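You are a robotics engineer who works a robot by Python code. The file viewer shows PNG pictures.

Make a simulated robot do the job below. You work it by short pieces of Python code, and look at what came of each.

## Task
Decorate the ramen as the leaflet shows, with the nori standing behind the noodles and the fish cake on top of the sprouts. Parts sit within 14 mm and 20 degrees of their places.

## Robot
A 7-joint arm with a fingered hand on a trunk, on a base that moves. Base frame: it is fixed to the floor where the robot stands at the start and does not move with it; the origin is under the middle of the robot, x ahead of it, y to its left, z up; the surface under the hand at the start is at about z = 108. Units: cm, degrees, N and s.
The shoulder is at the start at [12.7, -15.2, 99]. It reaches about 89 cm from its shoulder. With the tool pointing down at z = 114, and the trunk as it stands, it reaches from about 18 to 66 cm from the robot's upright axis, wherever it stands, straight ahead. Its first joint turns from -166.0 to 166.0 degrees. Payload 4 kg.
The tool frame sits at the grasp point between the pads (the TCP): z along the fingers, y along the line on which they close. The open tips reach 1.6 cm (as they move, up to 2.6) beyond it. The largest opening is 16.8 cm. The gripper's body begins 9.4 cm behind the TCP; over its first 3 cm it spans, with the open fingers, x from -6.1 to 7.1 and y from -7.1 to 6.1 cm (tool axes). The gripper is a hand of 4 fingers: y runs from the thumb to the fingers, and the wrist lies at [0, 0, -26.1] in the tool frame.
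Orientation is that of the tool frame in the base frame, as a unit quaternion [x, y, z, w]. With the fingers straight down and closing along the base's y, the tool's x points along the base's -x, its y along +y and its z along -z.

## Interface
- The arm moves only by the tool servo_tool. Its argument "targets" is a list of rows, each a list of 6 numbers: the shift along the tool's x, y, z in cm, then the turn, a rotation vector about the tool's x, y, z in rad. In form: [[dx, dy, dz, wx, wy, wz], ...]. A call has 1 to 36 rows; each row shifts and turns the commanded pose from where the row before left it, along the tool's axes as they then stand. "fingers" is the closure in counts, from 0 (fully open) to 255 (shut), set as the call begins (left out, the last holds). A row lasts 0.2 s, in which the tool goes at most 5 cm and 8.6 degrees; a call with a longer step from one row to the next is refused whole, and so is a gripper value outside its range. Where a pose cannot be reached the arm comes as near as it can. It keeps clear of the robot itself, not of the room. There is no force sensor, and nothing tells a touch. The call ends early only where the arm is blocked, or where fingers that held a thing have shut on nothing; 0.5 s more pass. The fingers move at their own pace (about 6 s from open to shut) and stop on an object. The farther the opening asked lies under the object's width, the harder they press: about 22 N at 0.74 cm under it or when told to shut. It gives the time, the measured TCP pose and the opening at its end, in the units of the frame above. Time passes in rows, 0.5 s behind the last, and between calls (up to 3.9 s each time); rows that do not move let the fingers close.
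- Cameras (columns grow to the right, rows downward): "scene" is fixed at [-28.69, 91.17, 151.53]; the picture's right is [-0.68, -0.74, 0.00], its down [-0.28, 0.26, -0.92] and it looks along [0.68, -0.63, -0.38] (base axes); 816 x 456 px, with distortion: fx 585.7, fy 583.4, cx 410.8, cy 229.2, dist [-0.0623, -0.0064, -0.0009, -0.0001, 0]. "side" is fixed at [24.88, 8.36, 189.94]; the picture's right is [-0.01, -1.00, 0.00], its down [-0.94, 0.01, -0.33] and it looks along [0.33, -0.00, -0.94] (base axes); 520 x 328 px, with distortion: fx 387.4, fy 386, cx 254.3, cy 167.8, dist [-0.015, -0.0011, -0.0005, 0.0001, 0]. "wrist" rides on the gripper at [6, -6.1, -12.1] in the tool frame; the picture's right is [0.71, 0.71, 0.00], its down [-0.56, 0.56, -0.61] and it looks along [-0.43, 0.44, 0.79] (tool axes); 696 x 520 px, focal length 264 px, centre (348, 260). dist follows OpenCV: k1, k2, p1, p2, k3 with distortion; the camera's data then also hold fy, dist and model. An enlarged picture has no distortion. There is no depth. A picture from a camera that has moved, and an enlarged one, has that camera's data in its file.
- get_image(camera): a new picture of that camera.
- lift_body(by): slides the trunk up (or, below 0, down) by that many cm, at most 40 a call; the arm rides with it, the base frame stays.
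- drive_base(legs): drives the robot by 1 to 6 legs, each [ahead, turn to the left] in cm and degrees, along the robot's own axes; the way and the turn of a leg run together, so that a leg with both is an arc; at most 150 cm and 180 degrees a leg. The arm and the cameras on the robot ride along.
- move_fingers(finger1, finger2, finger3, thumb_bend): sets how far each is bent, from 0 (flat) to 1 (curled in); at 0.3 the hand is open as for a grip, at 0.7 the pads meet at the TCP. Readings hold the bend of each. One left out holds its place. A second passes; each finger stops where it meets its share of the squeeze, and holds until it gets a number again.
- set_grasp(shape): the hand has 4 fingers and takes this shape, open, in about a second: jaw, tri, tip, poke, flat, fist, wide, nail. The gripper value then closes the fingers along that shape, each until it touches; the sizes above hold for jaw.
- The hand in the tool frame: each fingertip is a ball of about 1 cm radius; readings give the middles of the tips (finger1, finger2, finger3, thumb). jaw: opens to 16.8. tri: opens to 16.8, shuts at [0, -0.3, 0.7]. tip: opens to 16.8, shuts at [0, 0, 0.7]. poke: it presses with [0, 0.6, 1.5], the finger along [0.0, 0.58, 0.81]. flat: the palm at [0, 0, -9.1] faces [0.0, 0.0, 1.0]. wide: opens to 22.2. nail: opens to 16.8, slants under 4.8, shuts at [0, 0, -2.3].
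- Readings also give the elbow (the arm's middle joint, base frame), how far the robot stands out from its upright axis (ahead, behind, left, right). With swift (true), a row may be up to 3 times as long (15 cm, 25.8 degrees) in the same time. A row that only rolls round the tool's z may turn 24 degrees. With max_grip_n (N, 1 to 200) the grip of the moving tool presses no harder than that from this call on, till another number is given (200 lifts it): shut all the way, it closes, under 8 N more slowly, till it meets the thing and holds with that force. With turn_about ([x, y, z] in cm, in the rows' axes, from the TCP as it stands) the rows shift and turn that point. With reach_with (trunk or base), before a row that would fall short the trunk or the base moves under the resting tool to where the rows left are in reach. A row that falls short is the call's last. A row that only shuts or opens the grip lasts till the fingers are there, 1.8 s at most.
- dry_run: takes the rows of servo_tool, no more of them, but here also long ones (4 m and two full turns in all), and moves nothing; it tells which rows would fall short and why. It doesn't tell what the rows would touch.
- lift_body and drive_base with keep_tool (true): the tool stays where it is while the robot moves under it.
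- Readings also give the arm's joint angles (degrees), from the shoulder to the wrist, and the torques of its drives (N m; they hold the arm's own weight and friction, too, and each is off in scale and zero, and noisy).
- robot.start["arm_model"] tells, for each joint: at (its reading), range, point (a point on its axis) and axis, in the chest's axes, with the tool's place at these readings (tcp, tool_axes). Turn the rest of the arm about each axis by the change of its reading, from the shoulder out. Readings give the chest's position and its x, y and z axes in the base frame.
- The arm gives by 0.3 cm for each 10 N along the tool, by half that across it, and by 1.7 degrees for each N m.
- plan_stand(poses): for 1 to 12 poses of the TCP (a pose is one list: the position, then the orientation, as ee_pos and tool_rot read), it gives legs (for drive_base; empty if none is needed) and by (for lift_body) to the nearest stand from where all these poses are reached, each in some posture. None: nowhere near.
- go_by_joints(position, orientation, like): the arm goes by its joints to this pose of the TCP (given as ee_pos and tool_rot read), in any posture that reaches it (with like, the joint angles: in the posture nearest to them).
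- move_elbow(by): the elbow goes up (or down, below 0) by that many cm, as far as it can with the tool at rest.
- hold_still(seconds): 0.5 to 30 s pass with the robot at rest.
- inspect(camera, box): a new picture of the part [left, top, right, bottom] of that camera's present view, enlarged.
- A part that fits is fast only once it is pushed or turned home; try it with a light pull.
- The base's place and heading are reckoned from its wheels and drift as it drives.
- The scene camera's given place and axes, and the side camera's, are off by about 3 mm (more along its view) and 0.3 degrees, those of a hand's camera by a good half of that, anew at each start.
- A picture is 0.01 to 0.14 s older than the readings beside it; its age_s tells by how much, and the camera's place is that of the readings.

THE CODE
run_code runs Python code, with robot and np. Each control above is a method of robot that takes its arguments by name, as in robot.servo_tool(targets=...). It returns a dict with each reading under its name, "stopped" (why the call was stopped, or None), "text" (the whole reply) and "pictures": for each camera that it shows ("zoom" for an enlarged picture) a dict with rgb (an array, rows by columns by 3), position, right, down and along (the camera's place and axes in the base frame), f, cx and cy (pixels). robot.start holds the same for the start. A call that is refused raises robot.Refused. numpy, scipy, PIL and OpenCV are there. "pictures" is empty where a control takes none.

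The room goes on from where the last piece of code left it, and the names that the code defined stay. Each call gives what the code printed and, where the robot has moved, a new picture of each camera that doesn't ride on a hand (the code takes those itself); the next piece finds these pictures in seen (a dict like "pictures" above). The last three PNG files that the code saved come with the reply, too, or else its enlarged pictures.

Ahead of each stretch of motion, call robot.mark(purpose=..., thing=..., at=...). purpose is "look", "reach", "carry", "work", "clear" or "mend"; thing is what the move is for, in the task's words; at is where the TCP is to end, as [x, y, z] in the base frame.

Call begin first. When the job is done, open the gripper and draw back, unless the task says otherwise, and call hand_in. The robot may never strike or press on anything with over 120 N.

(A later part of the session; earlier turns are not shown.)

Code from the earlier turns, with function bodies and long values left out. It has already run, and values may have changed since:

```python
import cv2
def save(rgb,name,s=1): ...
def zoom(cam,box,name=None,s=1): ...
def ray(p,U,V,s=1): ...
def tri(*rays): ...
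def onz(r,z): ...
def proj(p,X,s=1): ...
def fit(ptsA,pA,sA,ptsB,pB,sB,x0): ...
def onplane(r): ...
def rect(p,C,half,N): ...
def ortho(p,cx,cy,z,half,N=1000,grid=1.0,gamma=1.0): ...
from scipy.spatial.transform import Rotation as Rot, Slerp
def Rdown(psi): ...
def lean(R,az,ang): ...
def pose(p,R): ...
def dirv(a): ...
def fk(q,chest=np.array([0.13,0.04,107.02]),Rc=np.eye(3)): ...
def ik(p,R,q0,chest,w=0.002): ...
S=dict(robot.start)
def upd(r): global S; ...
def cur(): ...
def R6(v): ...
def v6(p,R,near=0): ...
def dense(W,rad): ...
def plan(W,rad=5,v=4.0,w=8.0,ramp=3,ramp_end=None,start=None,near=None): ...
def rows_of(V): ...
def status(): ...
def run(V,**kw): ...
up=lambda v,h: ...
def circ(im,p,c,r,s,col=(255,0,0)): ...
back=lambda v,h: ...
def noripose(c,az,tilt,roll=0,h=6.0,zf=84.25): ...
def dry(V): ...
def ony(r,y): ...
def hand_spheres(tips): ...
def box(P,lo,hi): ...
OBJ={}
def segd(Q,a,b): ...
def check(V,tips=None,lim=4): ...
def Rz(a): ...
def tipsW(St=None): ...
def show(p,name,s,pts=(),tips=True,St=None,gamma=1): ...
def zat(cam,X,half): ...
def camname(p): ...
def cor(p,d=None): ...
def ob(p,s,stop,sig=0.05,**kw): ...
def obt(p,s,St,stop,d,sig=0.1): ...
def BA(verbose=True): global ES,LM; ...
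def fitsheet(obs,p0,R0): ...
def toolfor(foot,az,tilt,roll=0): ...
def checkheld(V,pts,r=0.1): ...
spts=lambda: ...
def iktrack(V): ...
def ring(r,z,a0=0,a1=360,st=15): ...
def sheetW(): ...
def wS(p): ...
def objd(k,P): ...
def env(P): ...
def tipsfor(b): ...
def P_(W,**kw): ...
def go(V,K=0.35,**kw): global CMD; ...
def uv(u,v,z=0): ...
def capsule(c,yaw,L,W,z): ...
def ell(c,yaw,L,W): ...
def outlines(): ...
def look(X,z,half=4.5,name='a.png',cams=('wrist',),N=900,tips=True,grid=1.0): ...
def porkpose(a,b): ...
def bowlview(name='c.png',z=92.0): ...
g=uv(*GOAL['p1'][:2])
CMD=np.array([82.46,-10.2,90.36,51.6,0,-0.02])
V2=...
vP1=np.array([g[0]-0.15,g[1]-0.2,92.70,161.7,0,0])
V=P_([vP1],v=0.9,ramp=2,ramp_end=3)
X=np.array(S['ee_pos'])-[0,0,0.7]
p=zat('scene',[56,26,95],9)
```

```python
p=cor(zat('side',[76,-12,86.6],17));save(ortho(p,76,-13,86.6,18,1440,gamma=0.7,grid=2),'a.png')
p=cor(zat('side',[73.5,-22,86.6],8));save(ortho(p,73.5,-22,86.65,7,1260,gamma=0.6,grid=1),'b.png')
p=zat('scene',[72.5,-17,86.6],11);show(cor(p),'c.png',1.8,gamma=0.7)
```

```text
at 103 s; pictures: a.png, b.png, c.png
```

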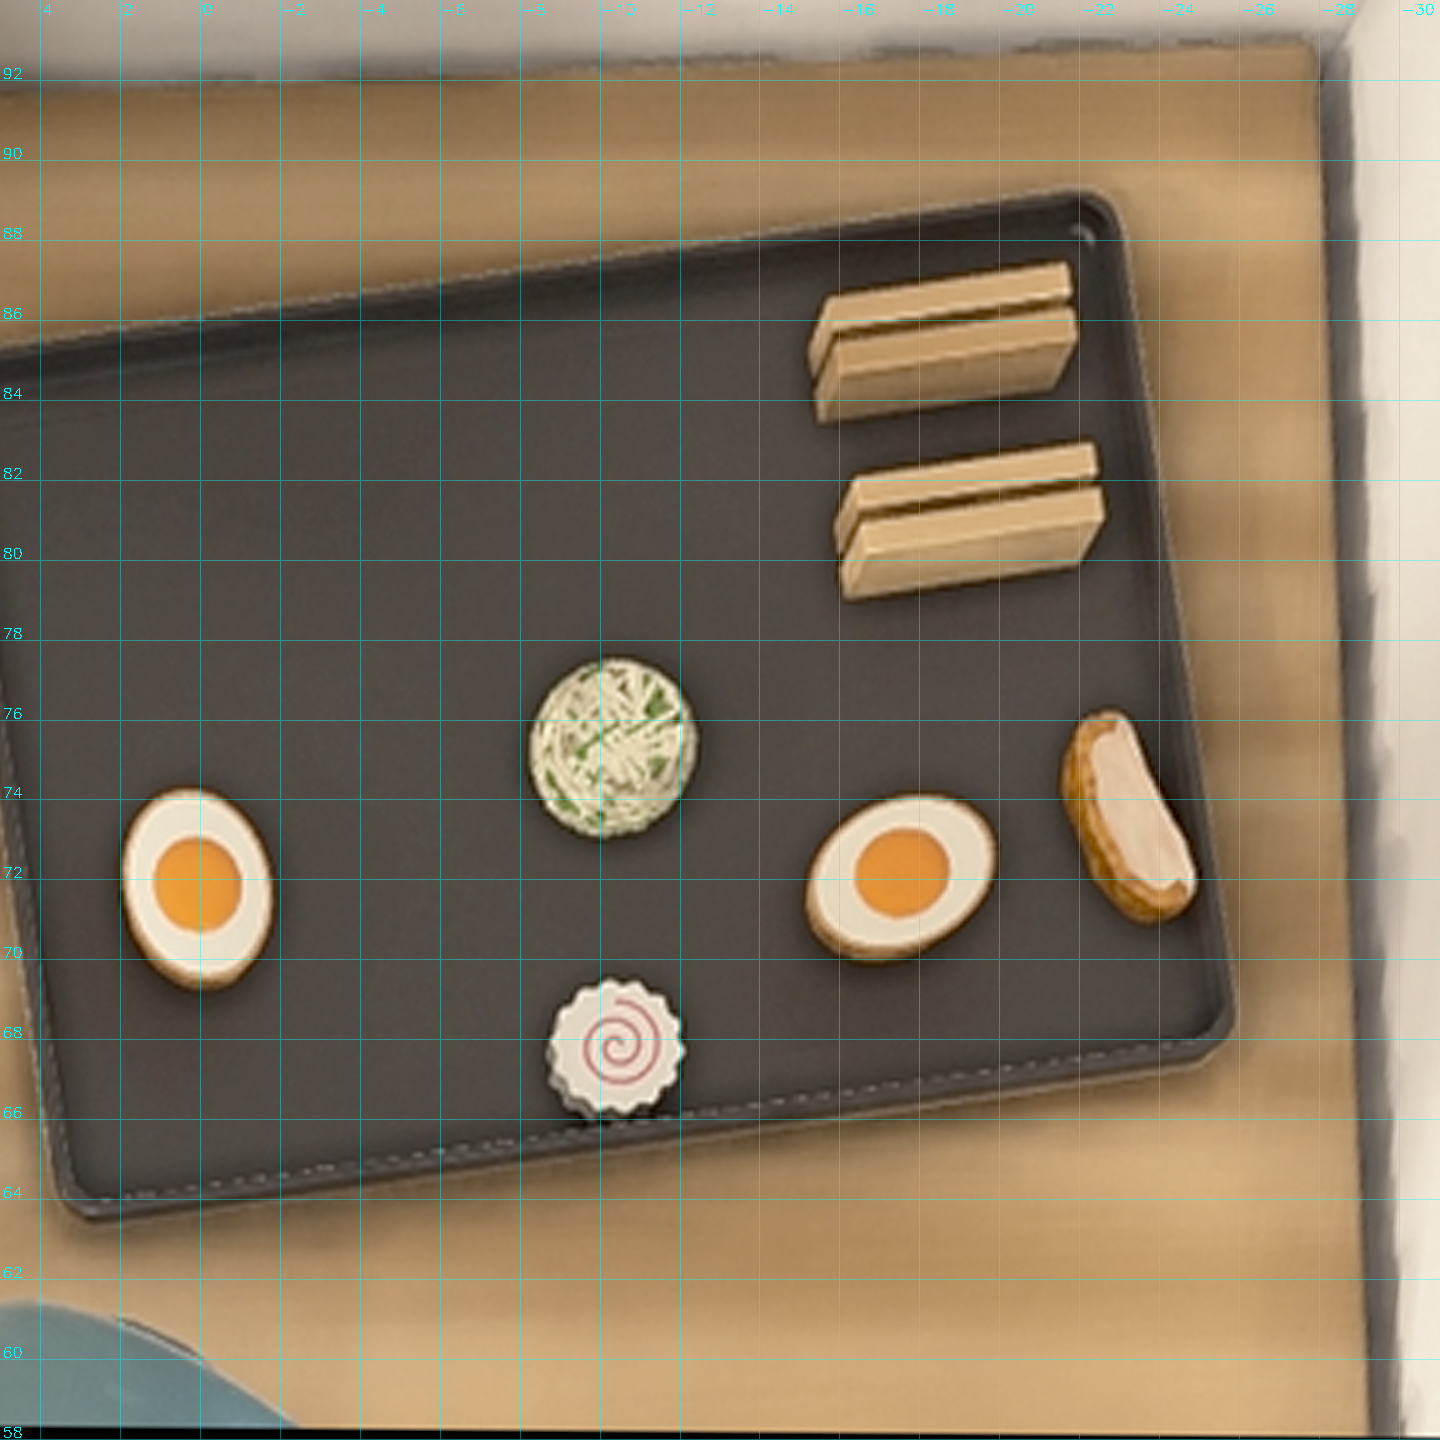

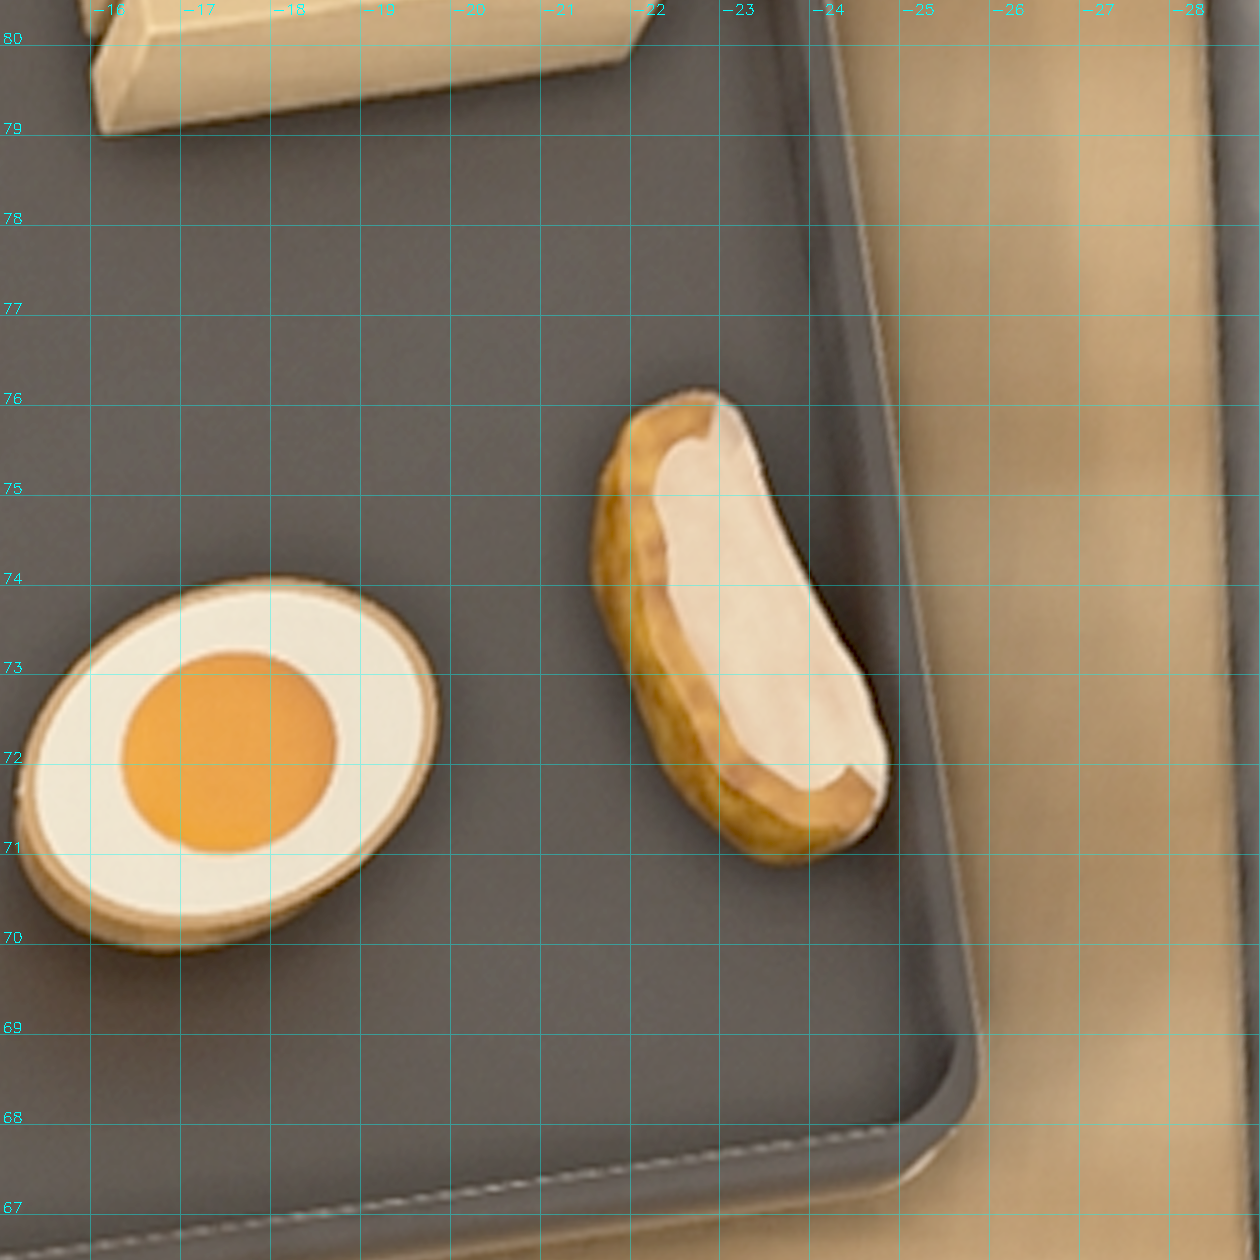

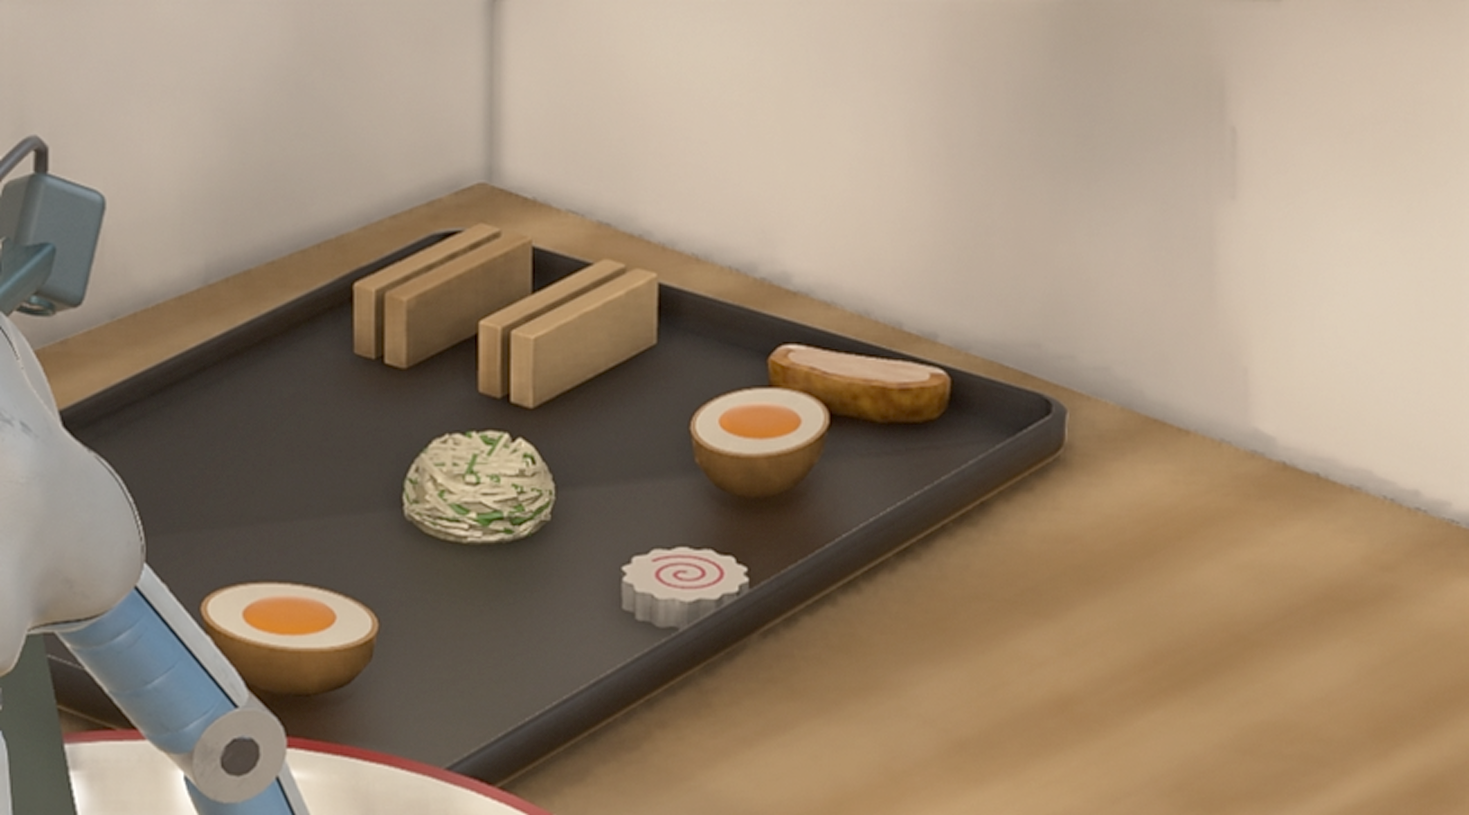

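```python
vU=np.array([52.5,22.5,100.5,150,0,0])
robot.mark(purpose='clear',thing='pork slice',at=[float(x) for x in vU[:3]])
V=P_([CMD+[-0.1,-0.1,3.5,0,0,0],vU],v=2.5,w=8,ramp=3,ramp_end=1.5,rad=3)
V=np.vstack([V[0],V])
check(V,tips=tipsfor([0.1,.64,0.1,.64]))
go(V,fingers=215)
p=zat('scene',[52,23,101],13);pc=cor(p)
im=cv2.resize(p['rgb'].astype(np.uint8),None,fx=1.6,fy=1.6,interpolation=cv2.INTER_CUBIC)
def drawhand(im,pc,s):
    H=hand_spheres(S['fingertips']);P=H[:,:3]@Rot.from_quat(S['tool_rot']).as_matrix().T+S['ee_pos']
    for X,r in zip(P,H[:,3]):
        u=proj(pc,X,s)[0];cv2.circle(im,(int(u[0]),int(u[1])),int(r*s*pc['f']/((X-pc['position'])@pc['along'])),(255,0,0),1,cv2.LINE_AA)
drawhand(im,pc,1.6);save(im,'a.png')
```

```text
clear: {'bowl': (1.83, 0, 38), 'noodles': (0.17, 0, 11), 'nL': (0.97, 0, 38), 'nR': (3.39, 0, 38), 'p3': (1.61, 1, 13)} rows 7
t 105.4 pose [ 52.54  22.55 100.52 150.    -0.26  -0.02] gap 2.7 tip bend [0.05, 0.64, 0.05, 0.63] stopped None
  q [33.4, -87.6, 17.1, 94.9, 0.3, 68.0, -96.1] tips [[12.29, 0.09, -1.2], [0.0, 2.22, 0.69], [-12.39, -0.08, -1.15], [-0.03, -2.19, 0.59]] chest [9.68, 0.02, 110.0] base [9.8, 0.2, -0.2]
  resid [ 0.04  0.05  0.02  0.   -0.26 -0.02] torques [-1.13, 0.48, -10.83, -7.12, -0.05, 0.13, -0.02]
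at 105 s; pictures: scene, side, a.png
```

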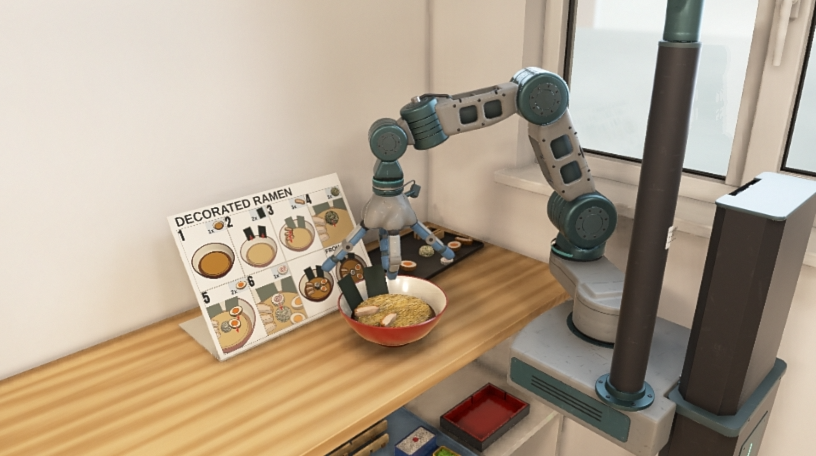

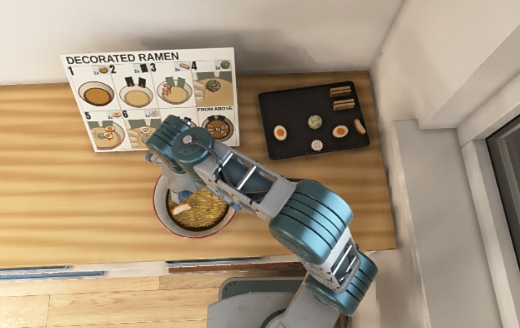

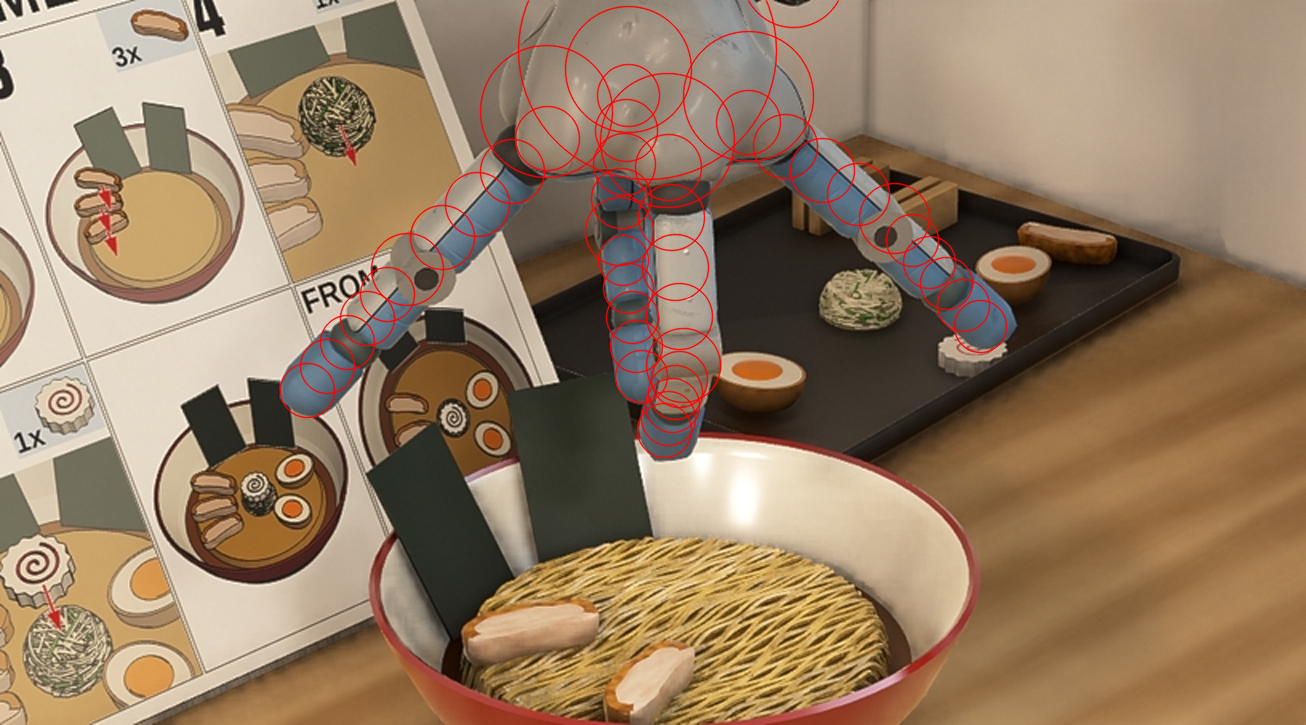

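```python
ps=look([51.5,26.5,92],92.0,half=6,cams=('wrist','side'),name='a.png',N=850,tips=False)
OBJ['p1']=(np.array([54.25,27.3,91.45]),Rz(-19),np.array([0.95,2.55,0.55]))
def lean(a,az): return a*np.cos(np.radians(az)),a*np.sin(np.radians(az))
for a in (12,15,18):
    gC=np.array([73.65,-23.15,87.43,20,*lean(a,110)])
    check(gC,tips=tipsfor([0.7,.555,.595,.555]),lim=2.5)
gC=np.array([73.65,-23.15,87.43,20,*lean(16,110)])
V=P_([np.array([56,8,101,120,0,0]),np.array([68,-12,100,50,*lean(10,125)]),back(gC,9)+[0,1.5,0,0,0,0],back(gC,4),gC],w=8.2,rad=5)
check(V,tips=tipsfor([0.7,.555,.595,.555]));iktrack(V);print(dry(V))
```

```text
clear: {'wall': (0.54, 0, 27), 'table': (0.02, 0, 0), 'holdN': (1.14, 0, 13), 'pC': (-1.04, 0, 0), 'eR': (0.03, 0, 3)} rows 0
clear: {'wall': (0.81, 0, 27), 'table': (-0.02, 0, 0), 'holdN': (1.14, 0, 13), 'pC': (-1.09, 0, 0), 'eR': (-0.17, 0, 3)} rows 0
clear: {'wall': (1.09, 0, 27), 'table': (-0.06, 0, 0), 'holdN': (1.15, 0, 13), 'pC': (-1.14, 0, 0), 'eR': (-0.36, 0, 3)} rows 0
clear: {'wall': (0.9, 21, 27), 'table': (-0.03, 21, 0), 'holdN': (1.14, 21, 13), 'pC': (-1.11, 21, 0), 'eR': (-0.23, 21, 3)} rows 21
[ 34. -88.  17.  96.   0.  68. -95.] 0.0
[ 45. -86.  11. 102.   0.  67. -88.] 0.0
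[ 51. -80.  11. 103.   6.  66. -80.] 0.0
[ 53. -74.  14.  99.  13.  64. -71.] 0.0
[ 54. -66.  20.  94.  19.  62. -60.] 0.0
[ 52. -59.  28.  87.  25.  59. -47.] 0.0
[ 53. -54.  41.  82.  23.  49. -38.] 0.0
[ 54. -53.  44.  82.  22.  46. -37.] 0.0
every row is in reach
at 105 s; pictures: scene, side, a.png
```

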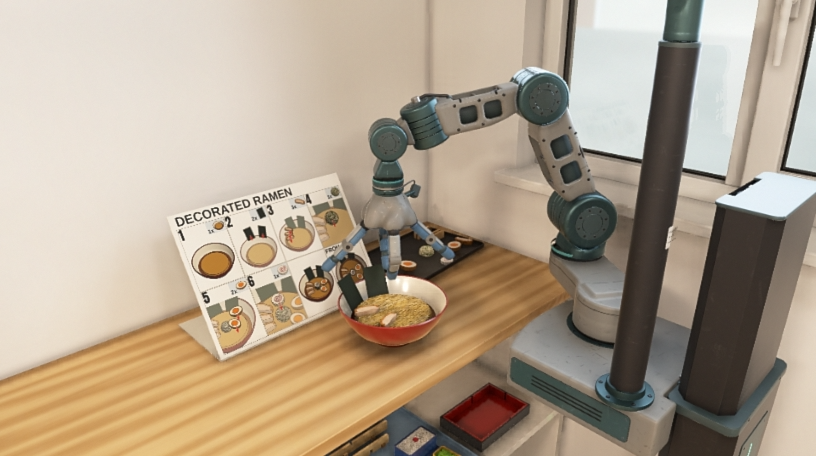

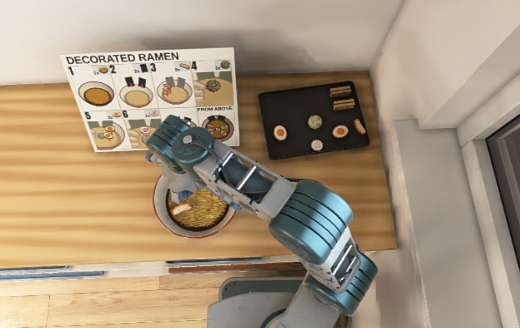

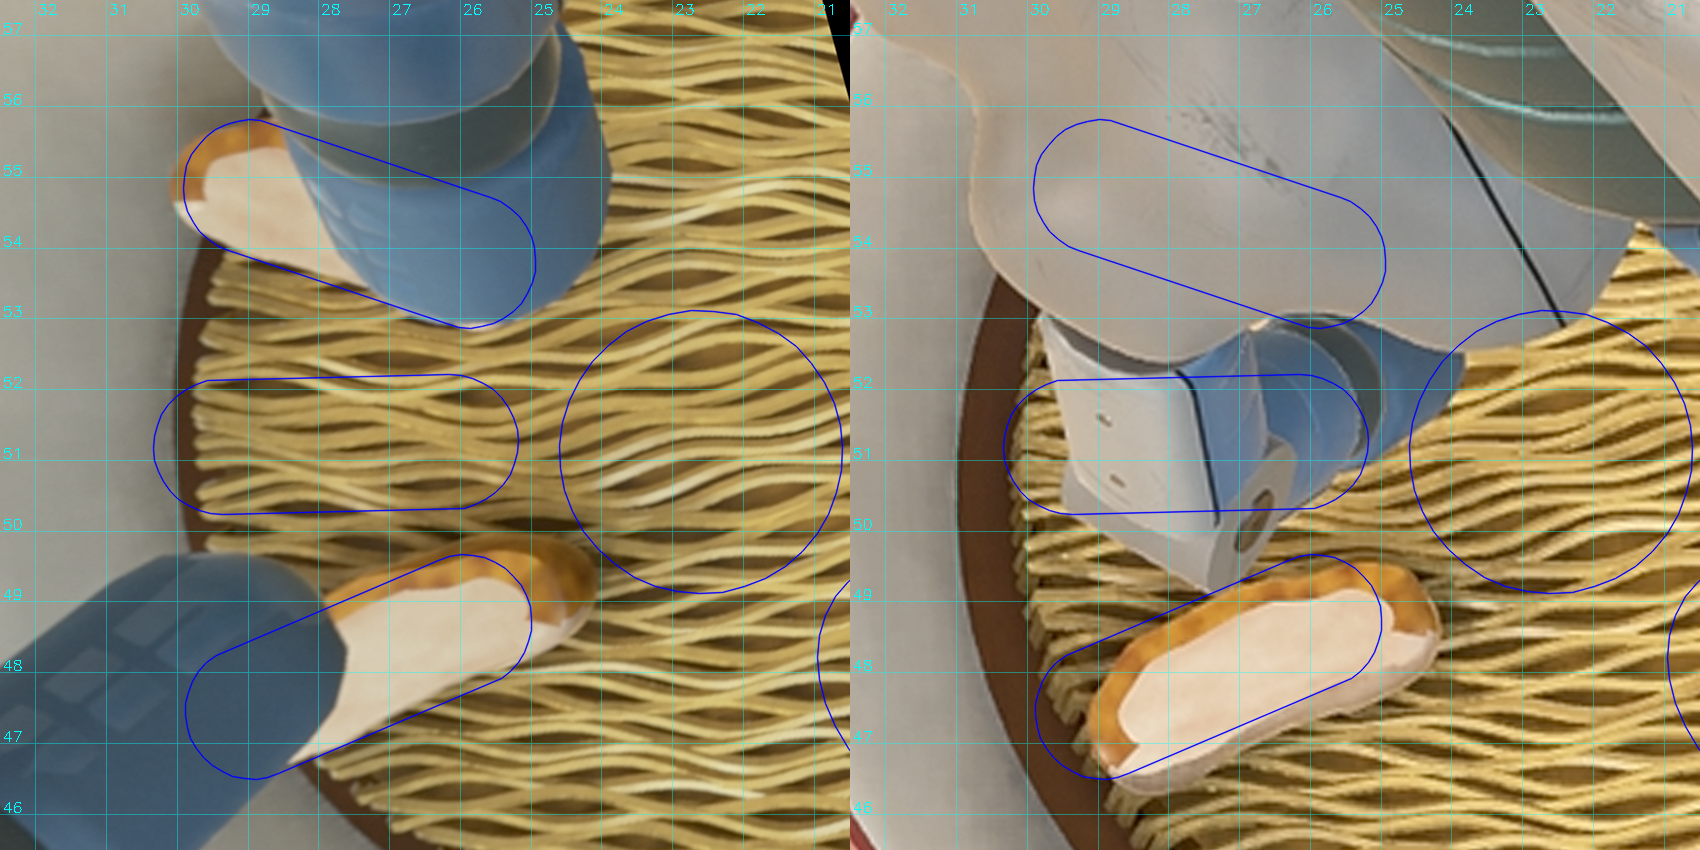

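```python
robot.mark(purpose='reach',thing='pork slice',at=[float(x) for x in gC[:3]])
upd(robot.move_fingers(finger1=1.0,finger2=0.555,finger3=0.595,thumb_bend=0.555));status()
V=P_([np.array([56,8,101,120,0,0]),np.array([68,-12,100,50,*lean(10,125)]),back(gC,7.5)+[0,0.8,0,0,0,0]],w=8.0,rad=5)
go(V)
p=zat('scene',np.array(S['ee_pos'])+[0,0,1],14);pc=cor(p)
im=cv2.resize(p['rgb'].astype(np.uint8),None,fx=1.8,fy=1.8,interpolation=cv2.INTER_CUBIC);save(im,'a.png')
p=robot.get_image(camera='wrist')['pictures']['wrist'];show(cor(wS(p)),'b.png',2)
```

```text
t 106.6 pose [ 52.57  22.59 100.49 150.26  -0.16   0.04] gap 8.34 fingers bend [0.31, 0.55, 0.31, 0.55] stopped None
  q [33.3, -87.5, 17.2, 94.7, 0.3, 68.1, -96.2] tips [[8.89, 0.05, 1.09], [0.0, 4.09, 0.69], [-9.02, -0.03, 0.99], [-0.03, -4.05, 0.71]] chest [9.69, 0.03, 110.01] base [9.8, 0.2, -0.2]
t 111.2 pose [ 72.81 -20.39  94.59  19.73  -5.33  15.  ] gap 4.34 fingers bend [0.9, 0.55, 0.59, 0.55] stopped None
  q [52.4, -56.1, 35.7, 81.4, 27.8, 55.4, -39.9] tips [[-2.33, -0.03, -2.82], [0.0, 4.09, 0.69], [-3.31, -0.02, 0.68], [-0.03, -4.05, 0.71]] chest [9.68, 0.02, 109.95] base [9.8, 0.2, -0.2]
  resid [-0.13  0.02 -0.05 -0.27  0.14 -0.04] torques [-0.13, -0.62, -14.6, -6.54, 0.49, -0.33, 0.03]
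at 111 s; pictures: scene, side, a.png, b.png
```

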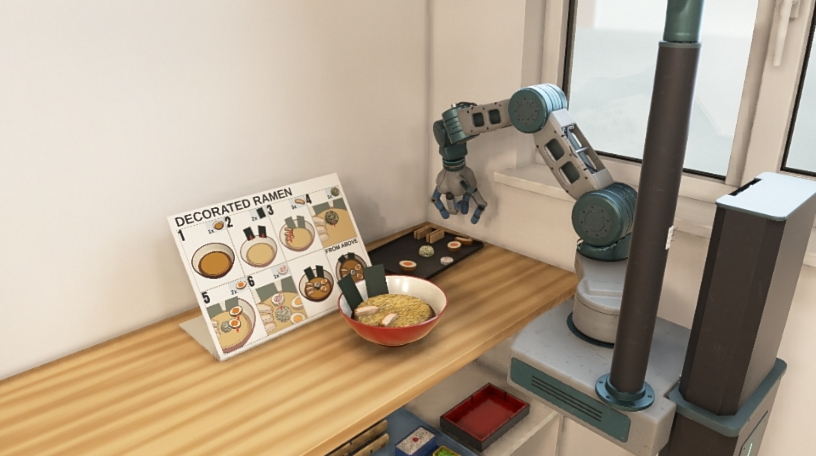

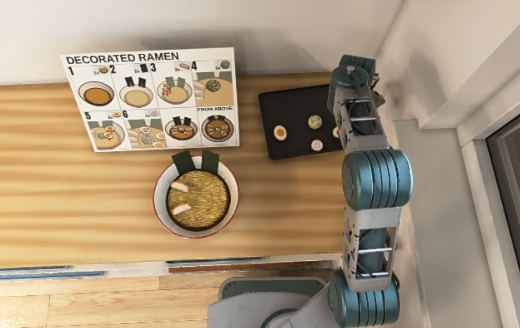

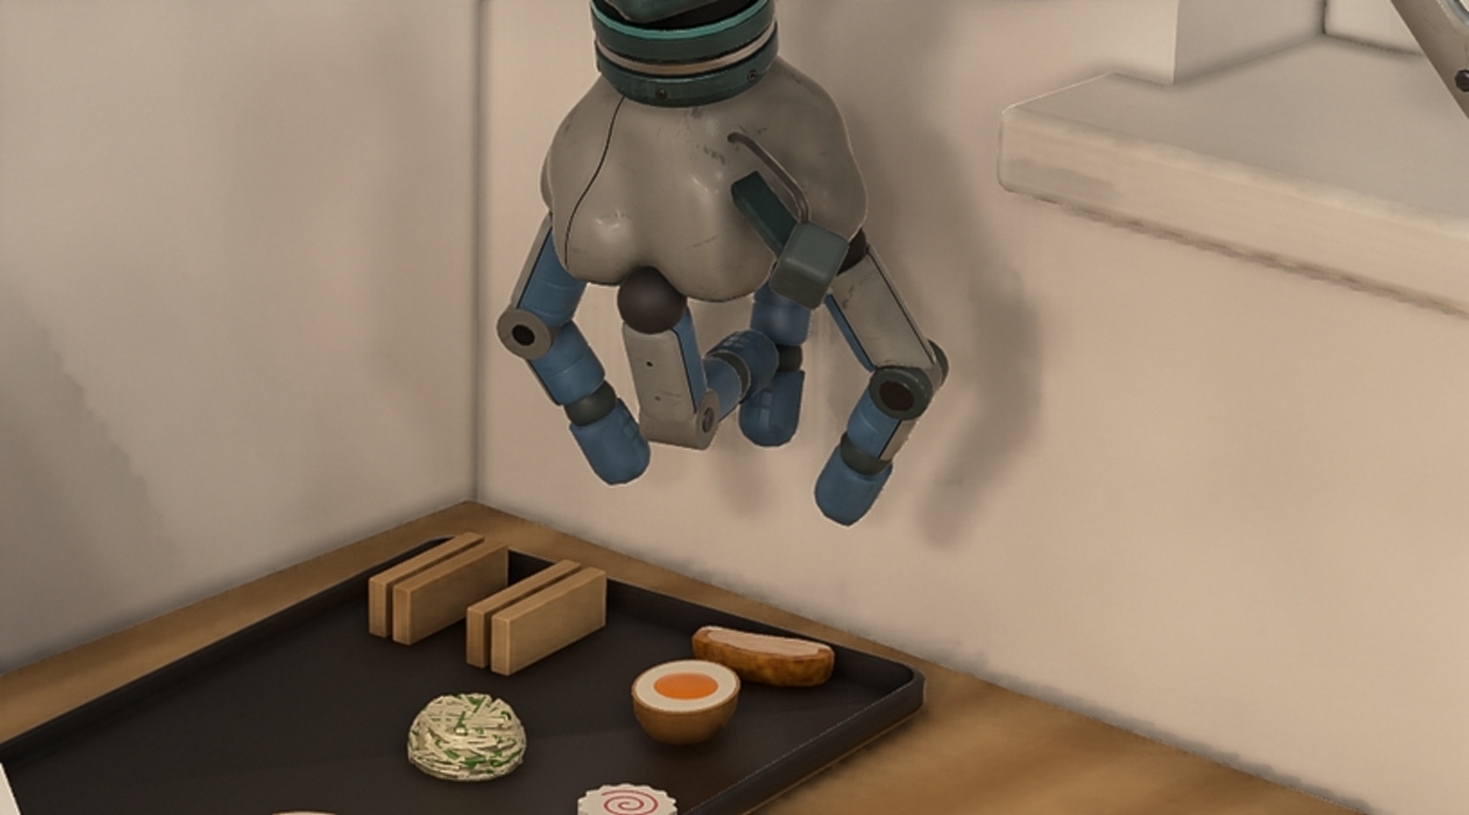

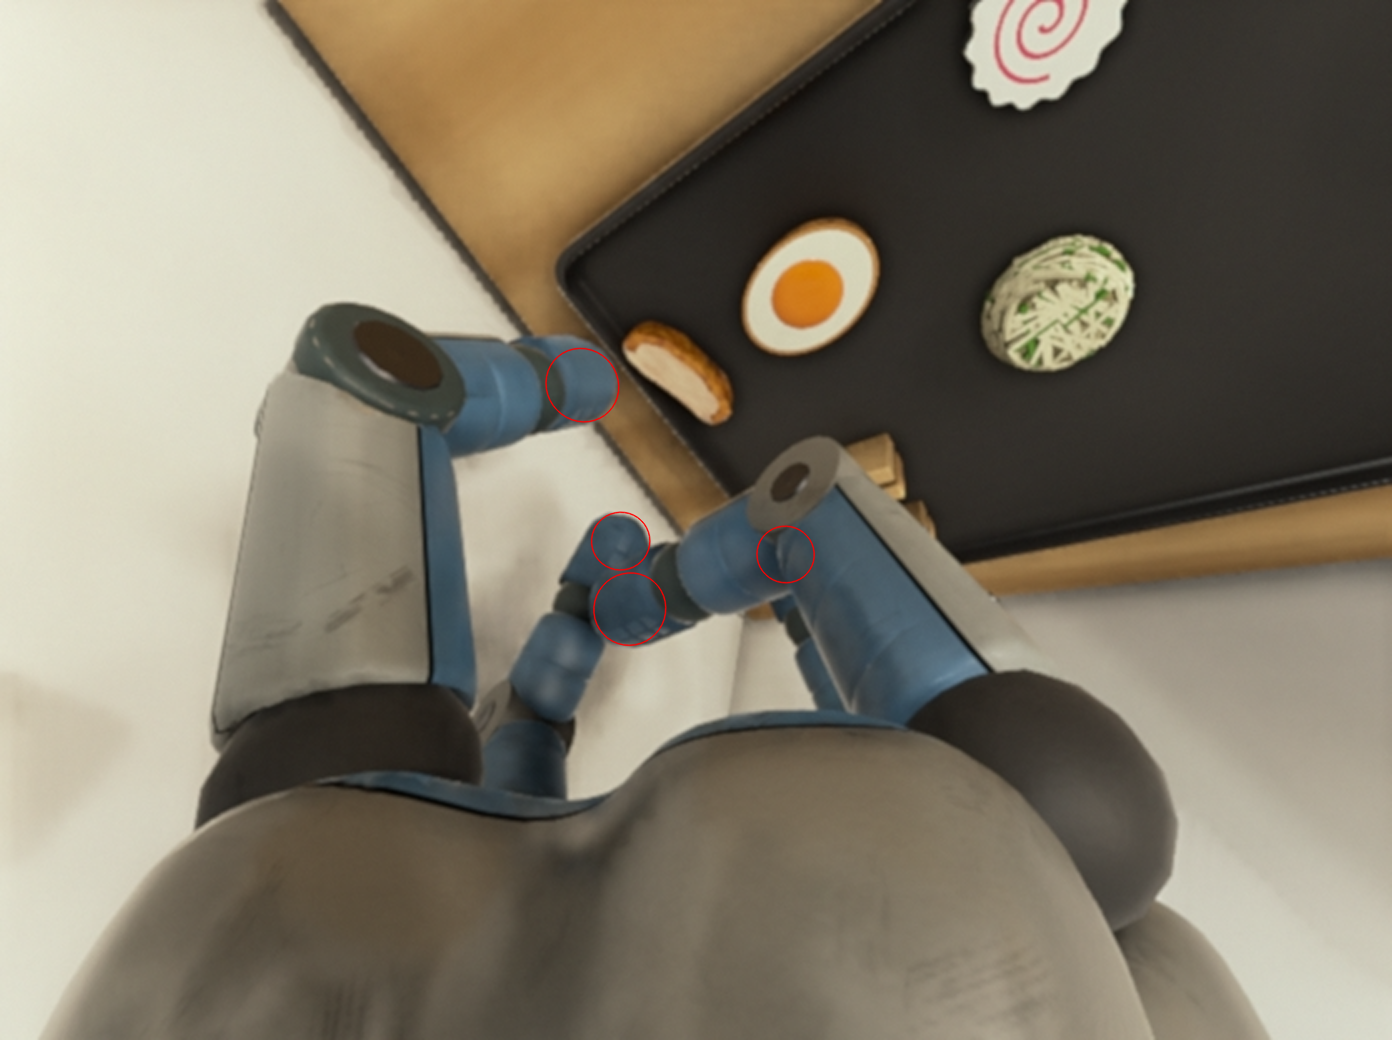

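```python
def hand_spheres(tips):
    o=[]
    for t,e in zip(np.array(tips,float),np.array([[1,0,0],[0,1,0],[-1,0,0],[0,-1,0.]])):
        r=t@e
        b=np.array([3.6,-10.0]);tt=np.array([r,t[2]]);D=np.linalg.norm(tt-b);L1,L2=6.8,5.7
        a=(L1**2-L2**2+D*D)/(2*D);h=np.sqrt(max(L1**2-a*a,0));u=(tt-b)/D;k=b+a*u+h*np.array([u[1],-u[0]])
        f=lambda p:e*p[0]+[0,0,p[1]]
        for s in np.linspace(0,1,6): o.append([*f(tt+(k-tt)*s),0.97 if s<1 else 1.3])
        for s in np.linspace(0.25,1,4): o.append([*f(k+(b-k)*s),1.15])
        o.append([*f([3.6,-11]),2.3])
    o+=[[6.8,-6.8,-13,1.9],[0,0,-13,4.5],[0,0,-19,3.5],[0,0,-26.1,6.5]]
    return np.array(o)
p=cor(wS(zat('wrist',[73,-23,86.6],9)));save(ortho(p,73.5,-24,86.65,7,1260,gamma=0.5,grid=1),'a.png')
p=cor(wS(robot.get_image(camera='wrist')['pictures']['wrist']));save(ortho(p,70,-19,86.65,14,1400,gamma=0.6,grid=2),'b.png')
bowlview('c.png',92.0)
```

```text
at 111 s; pictures: a.png, b.png, c.png
```

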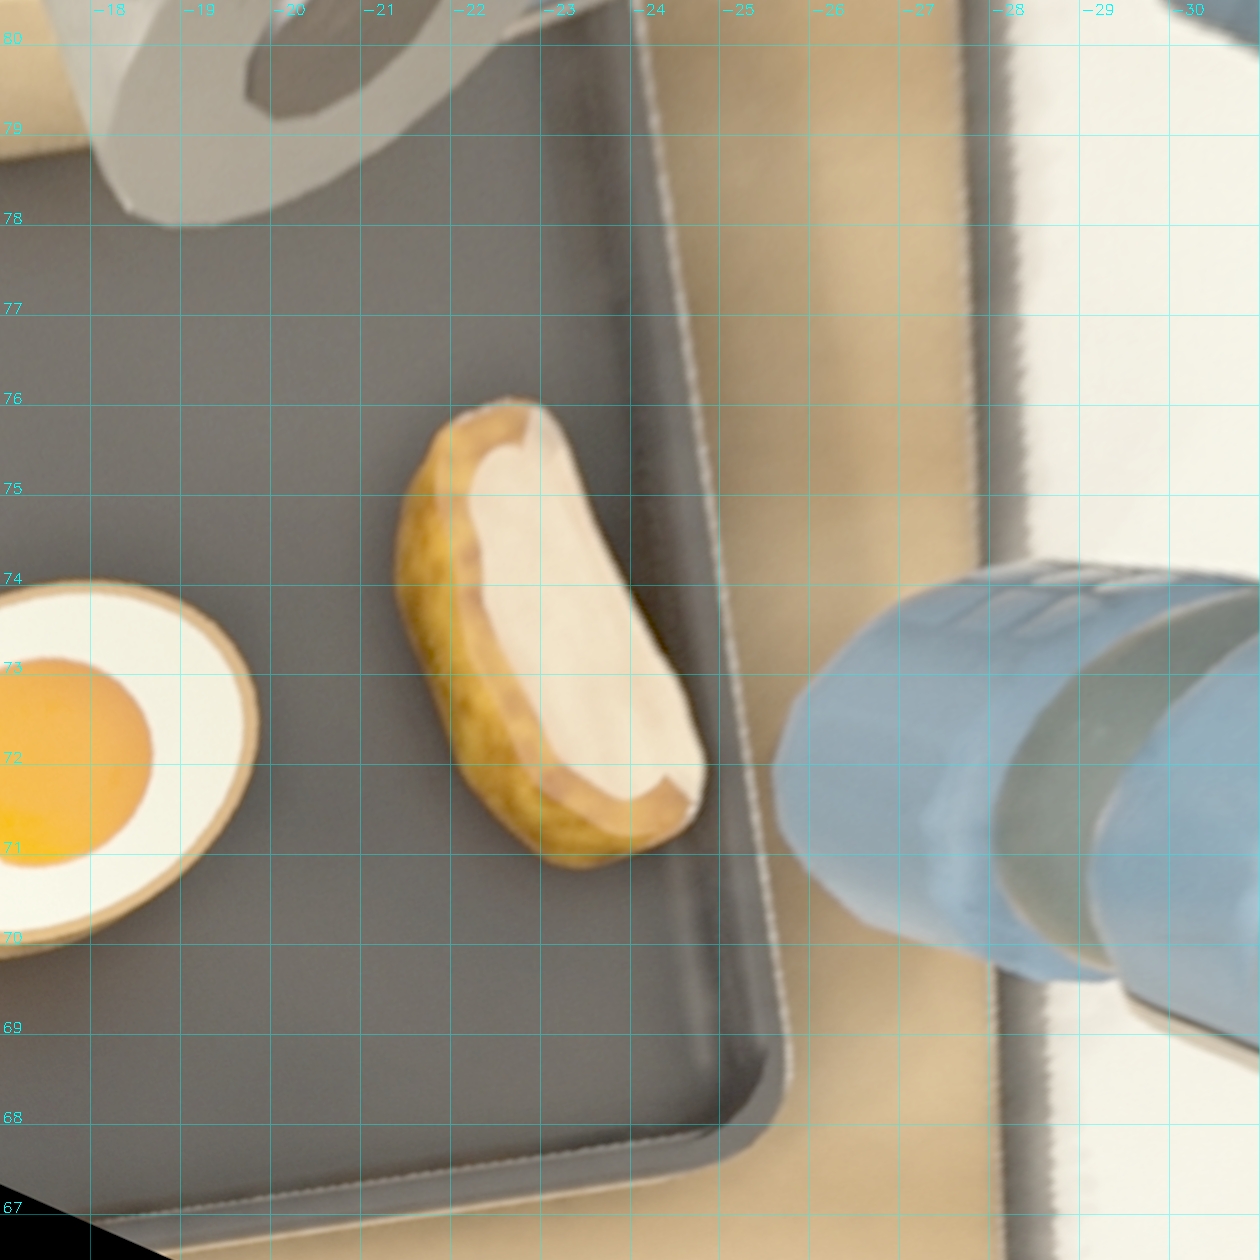

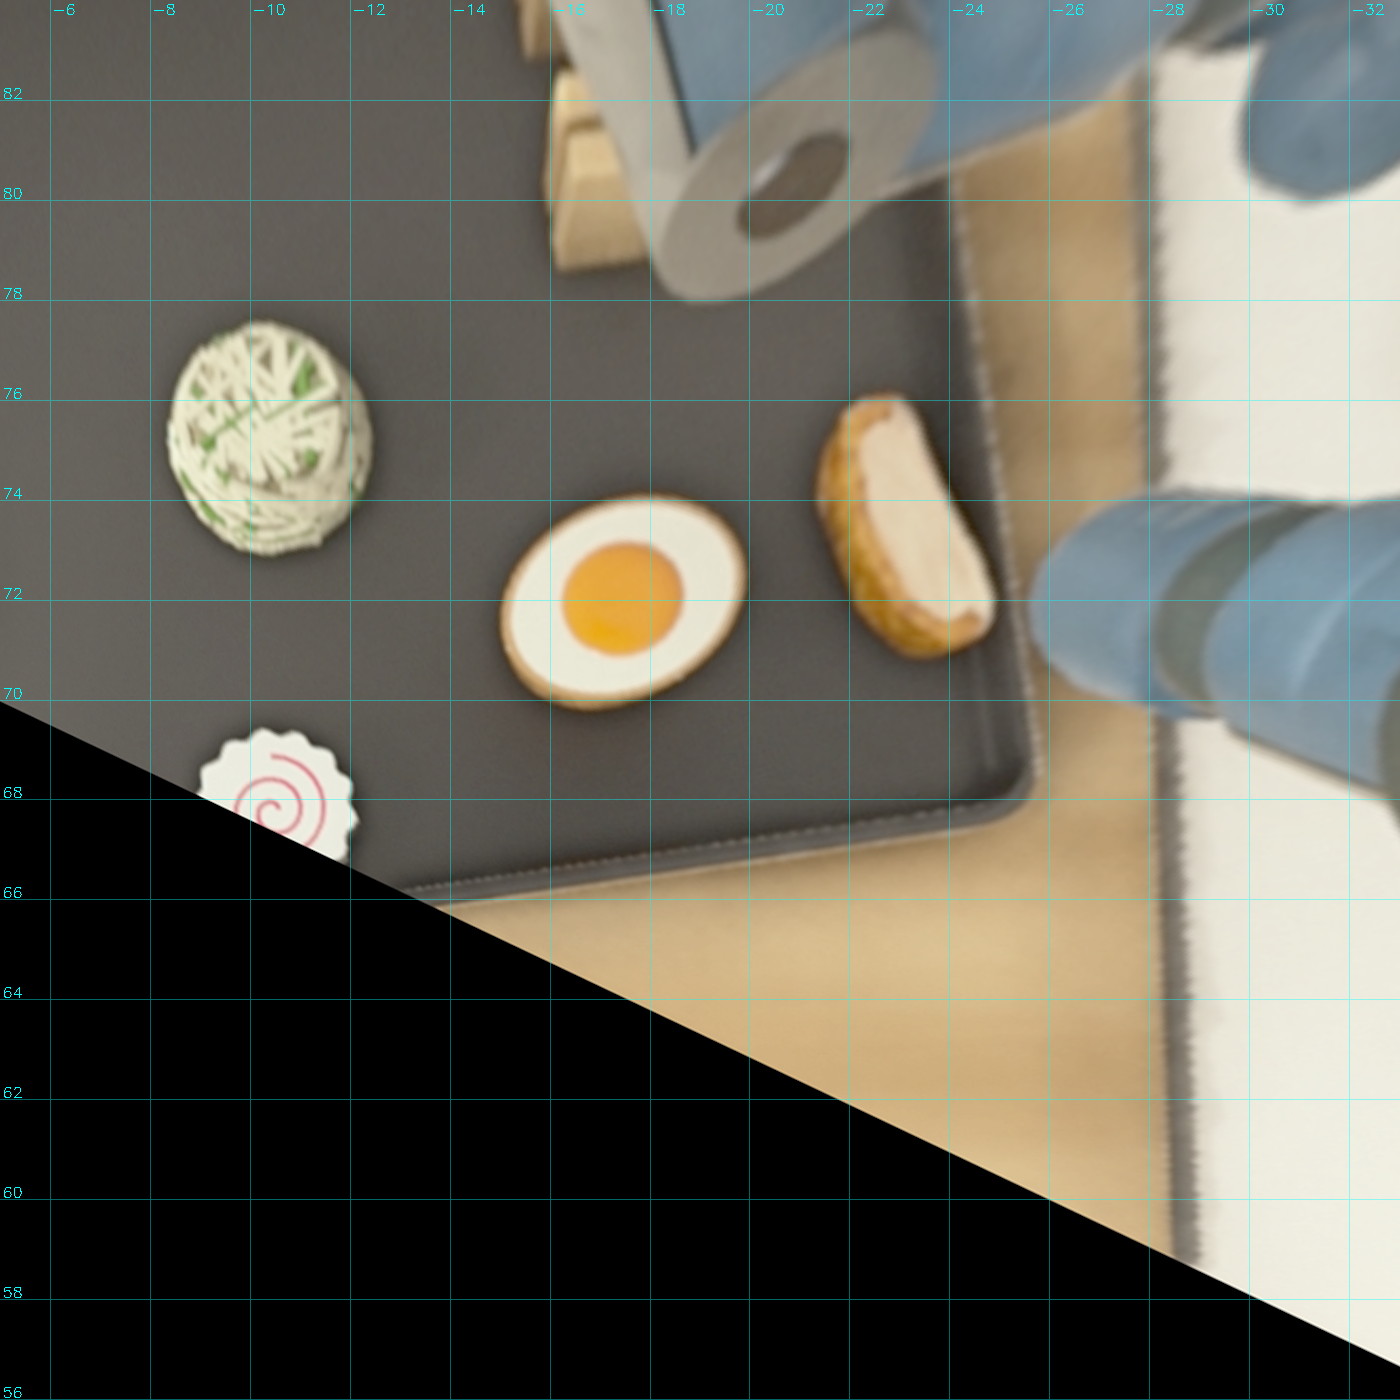

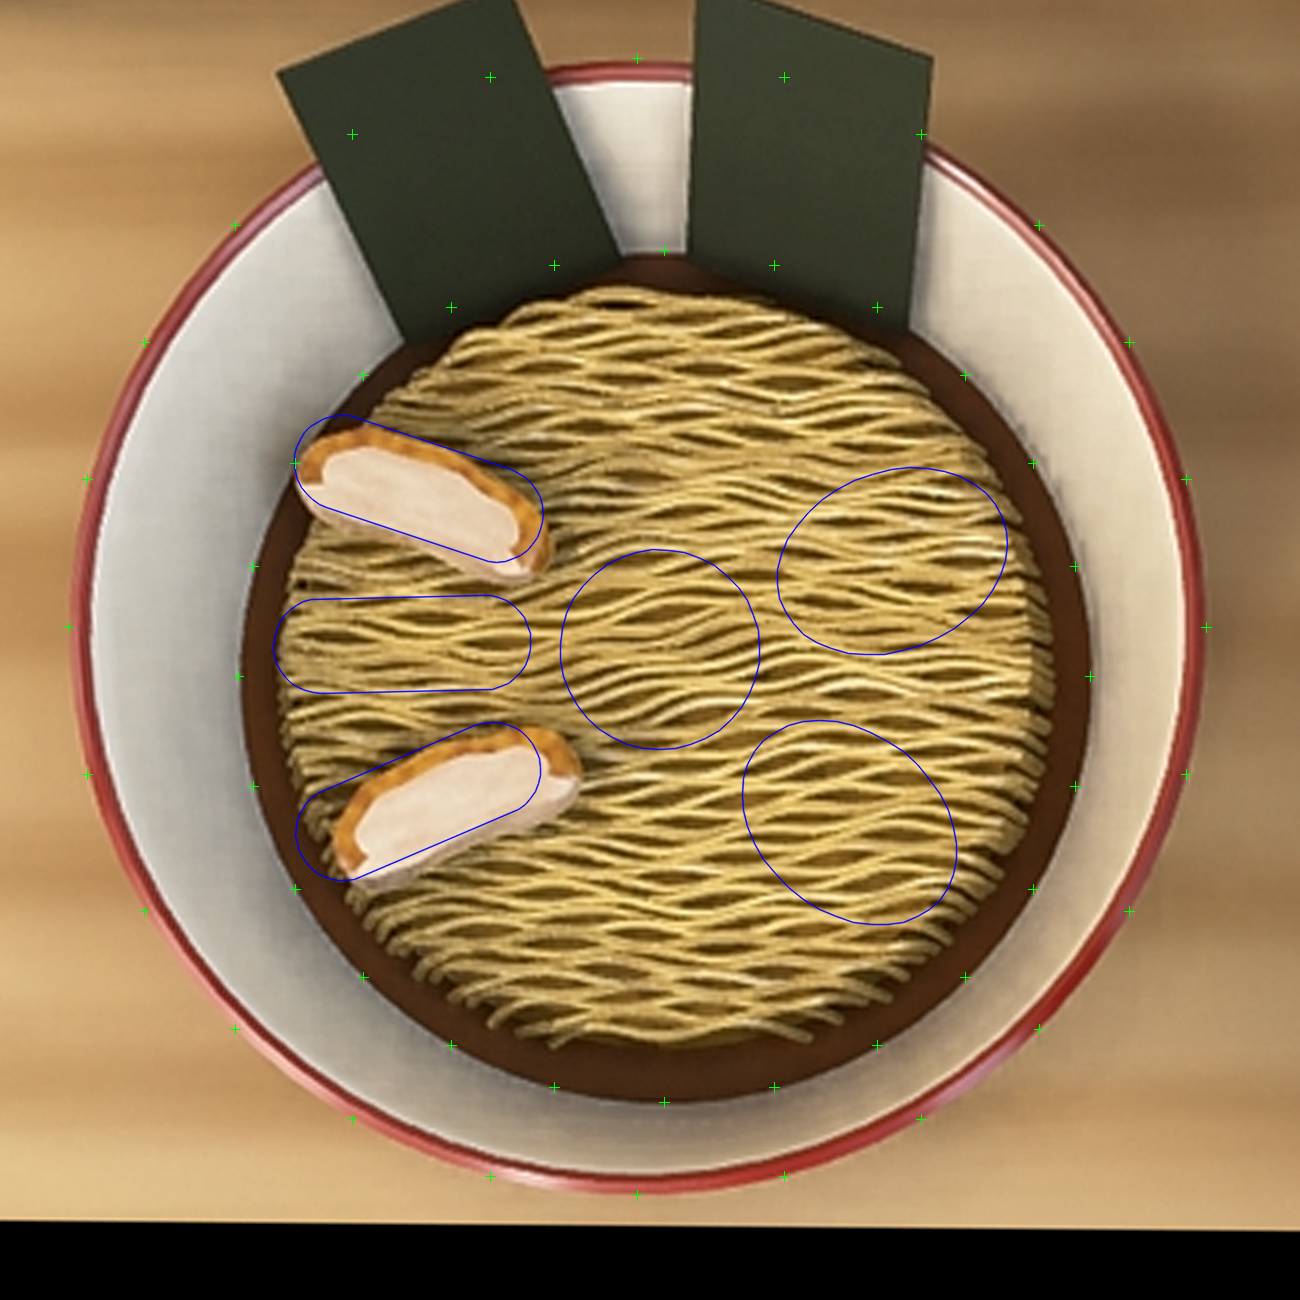

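```python
gC=np.array([73.64,-22.98,87.42,19.2,*lean(16,109.2)])
V=P_([back(gC,3),gC],v=1.5,ramp=2,ramp_end=4,rad=2);check(V,lim=2.5)
go(V,max_grip_n=8)
ps=look([73.6,-23.2,86.65],86.65,half=5.5,cams=('wrist','side'),name='a.png',N=850)
p=zat('scene',[73.6,-23.2,89],10);show(cor(p),'b.png',1.8,gamma=0.7)
```

```text
clear: {'wall': (0.97, 8, 27), 'table': (0.22, 8, 33), 'holdN': (1.06, 8, 13), 'pC': (0.48, 8, 33), 'eR': (0.85, 8, 5)} rows 8
t 113.3 pose [ 73.66 -22.94  87.26  19.31  -4.96  15.07] gap 5.28 fingers bend [0.96, 0.55, 0.59, 0.55] stopped None
  q [53.3, -53.3, 44.7, 81.4, 22.3, 46.6, -36.6] tips [[-2.39, 0.07, -4.19], [0.0, 4.09, 0.69], [-3.31, -0.02, 0.68], [-0.03, -4.05, 0.71]] chest [9.7, 0.02, 109.95] base [9.8, 0.2, -0.2]
  resid [ 0.02  0.04 -0.16  0.11  0.31 -0.04] torques [-0.23, -0.13, -15.6, -6.13, 0.7, -0.19, 0.01]
at 113 s; pictures: scene, side, a.png, b.png
```

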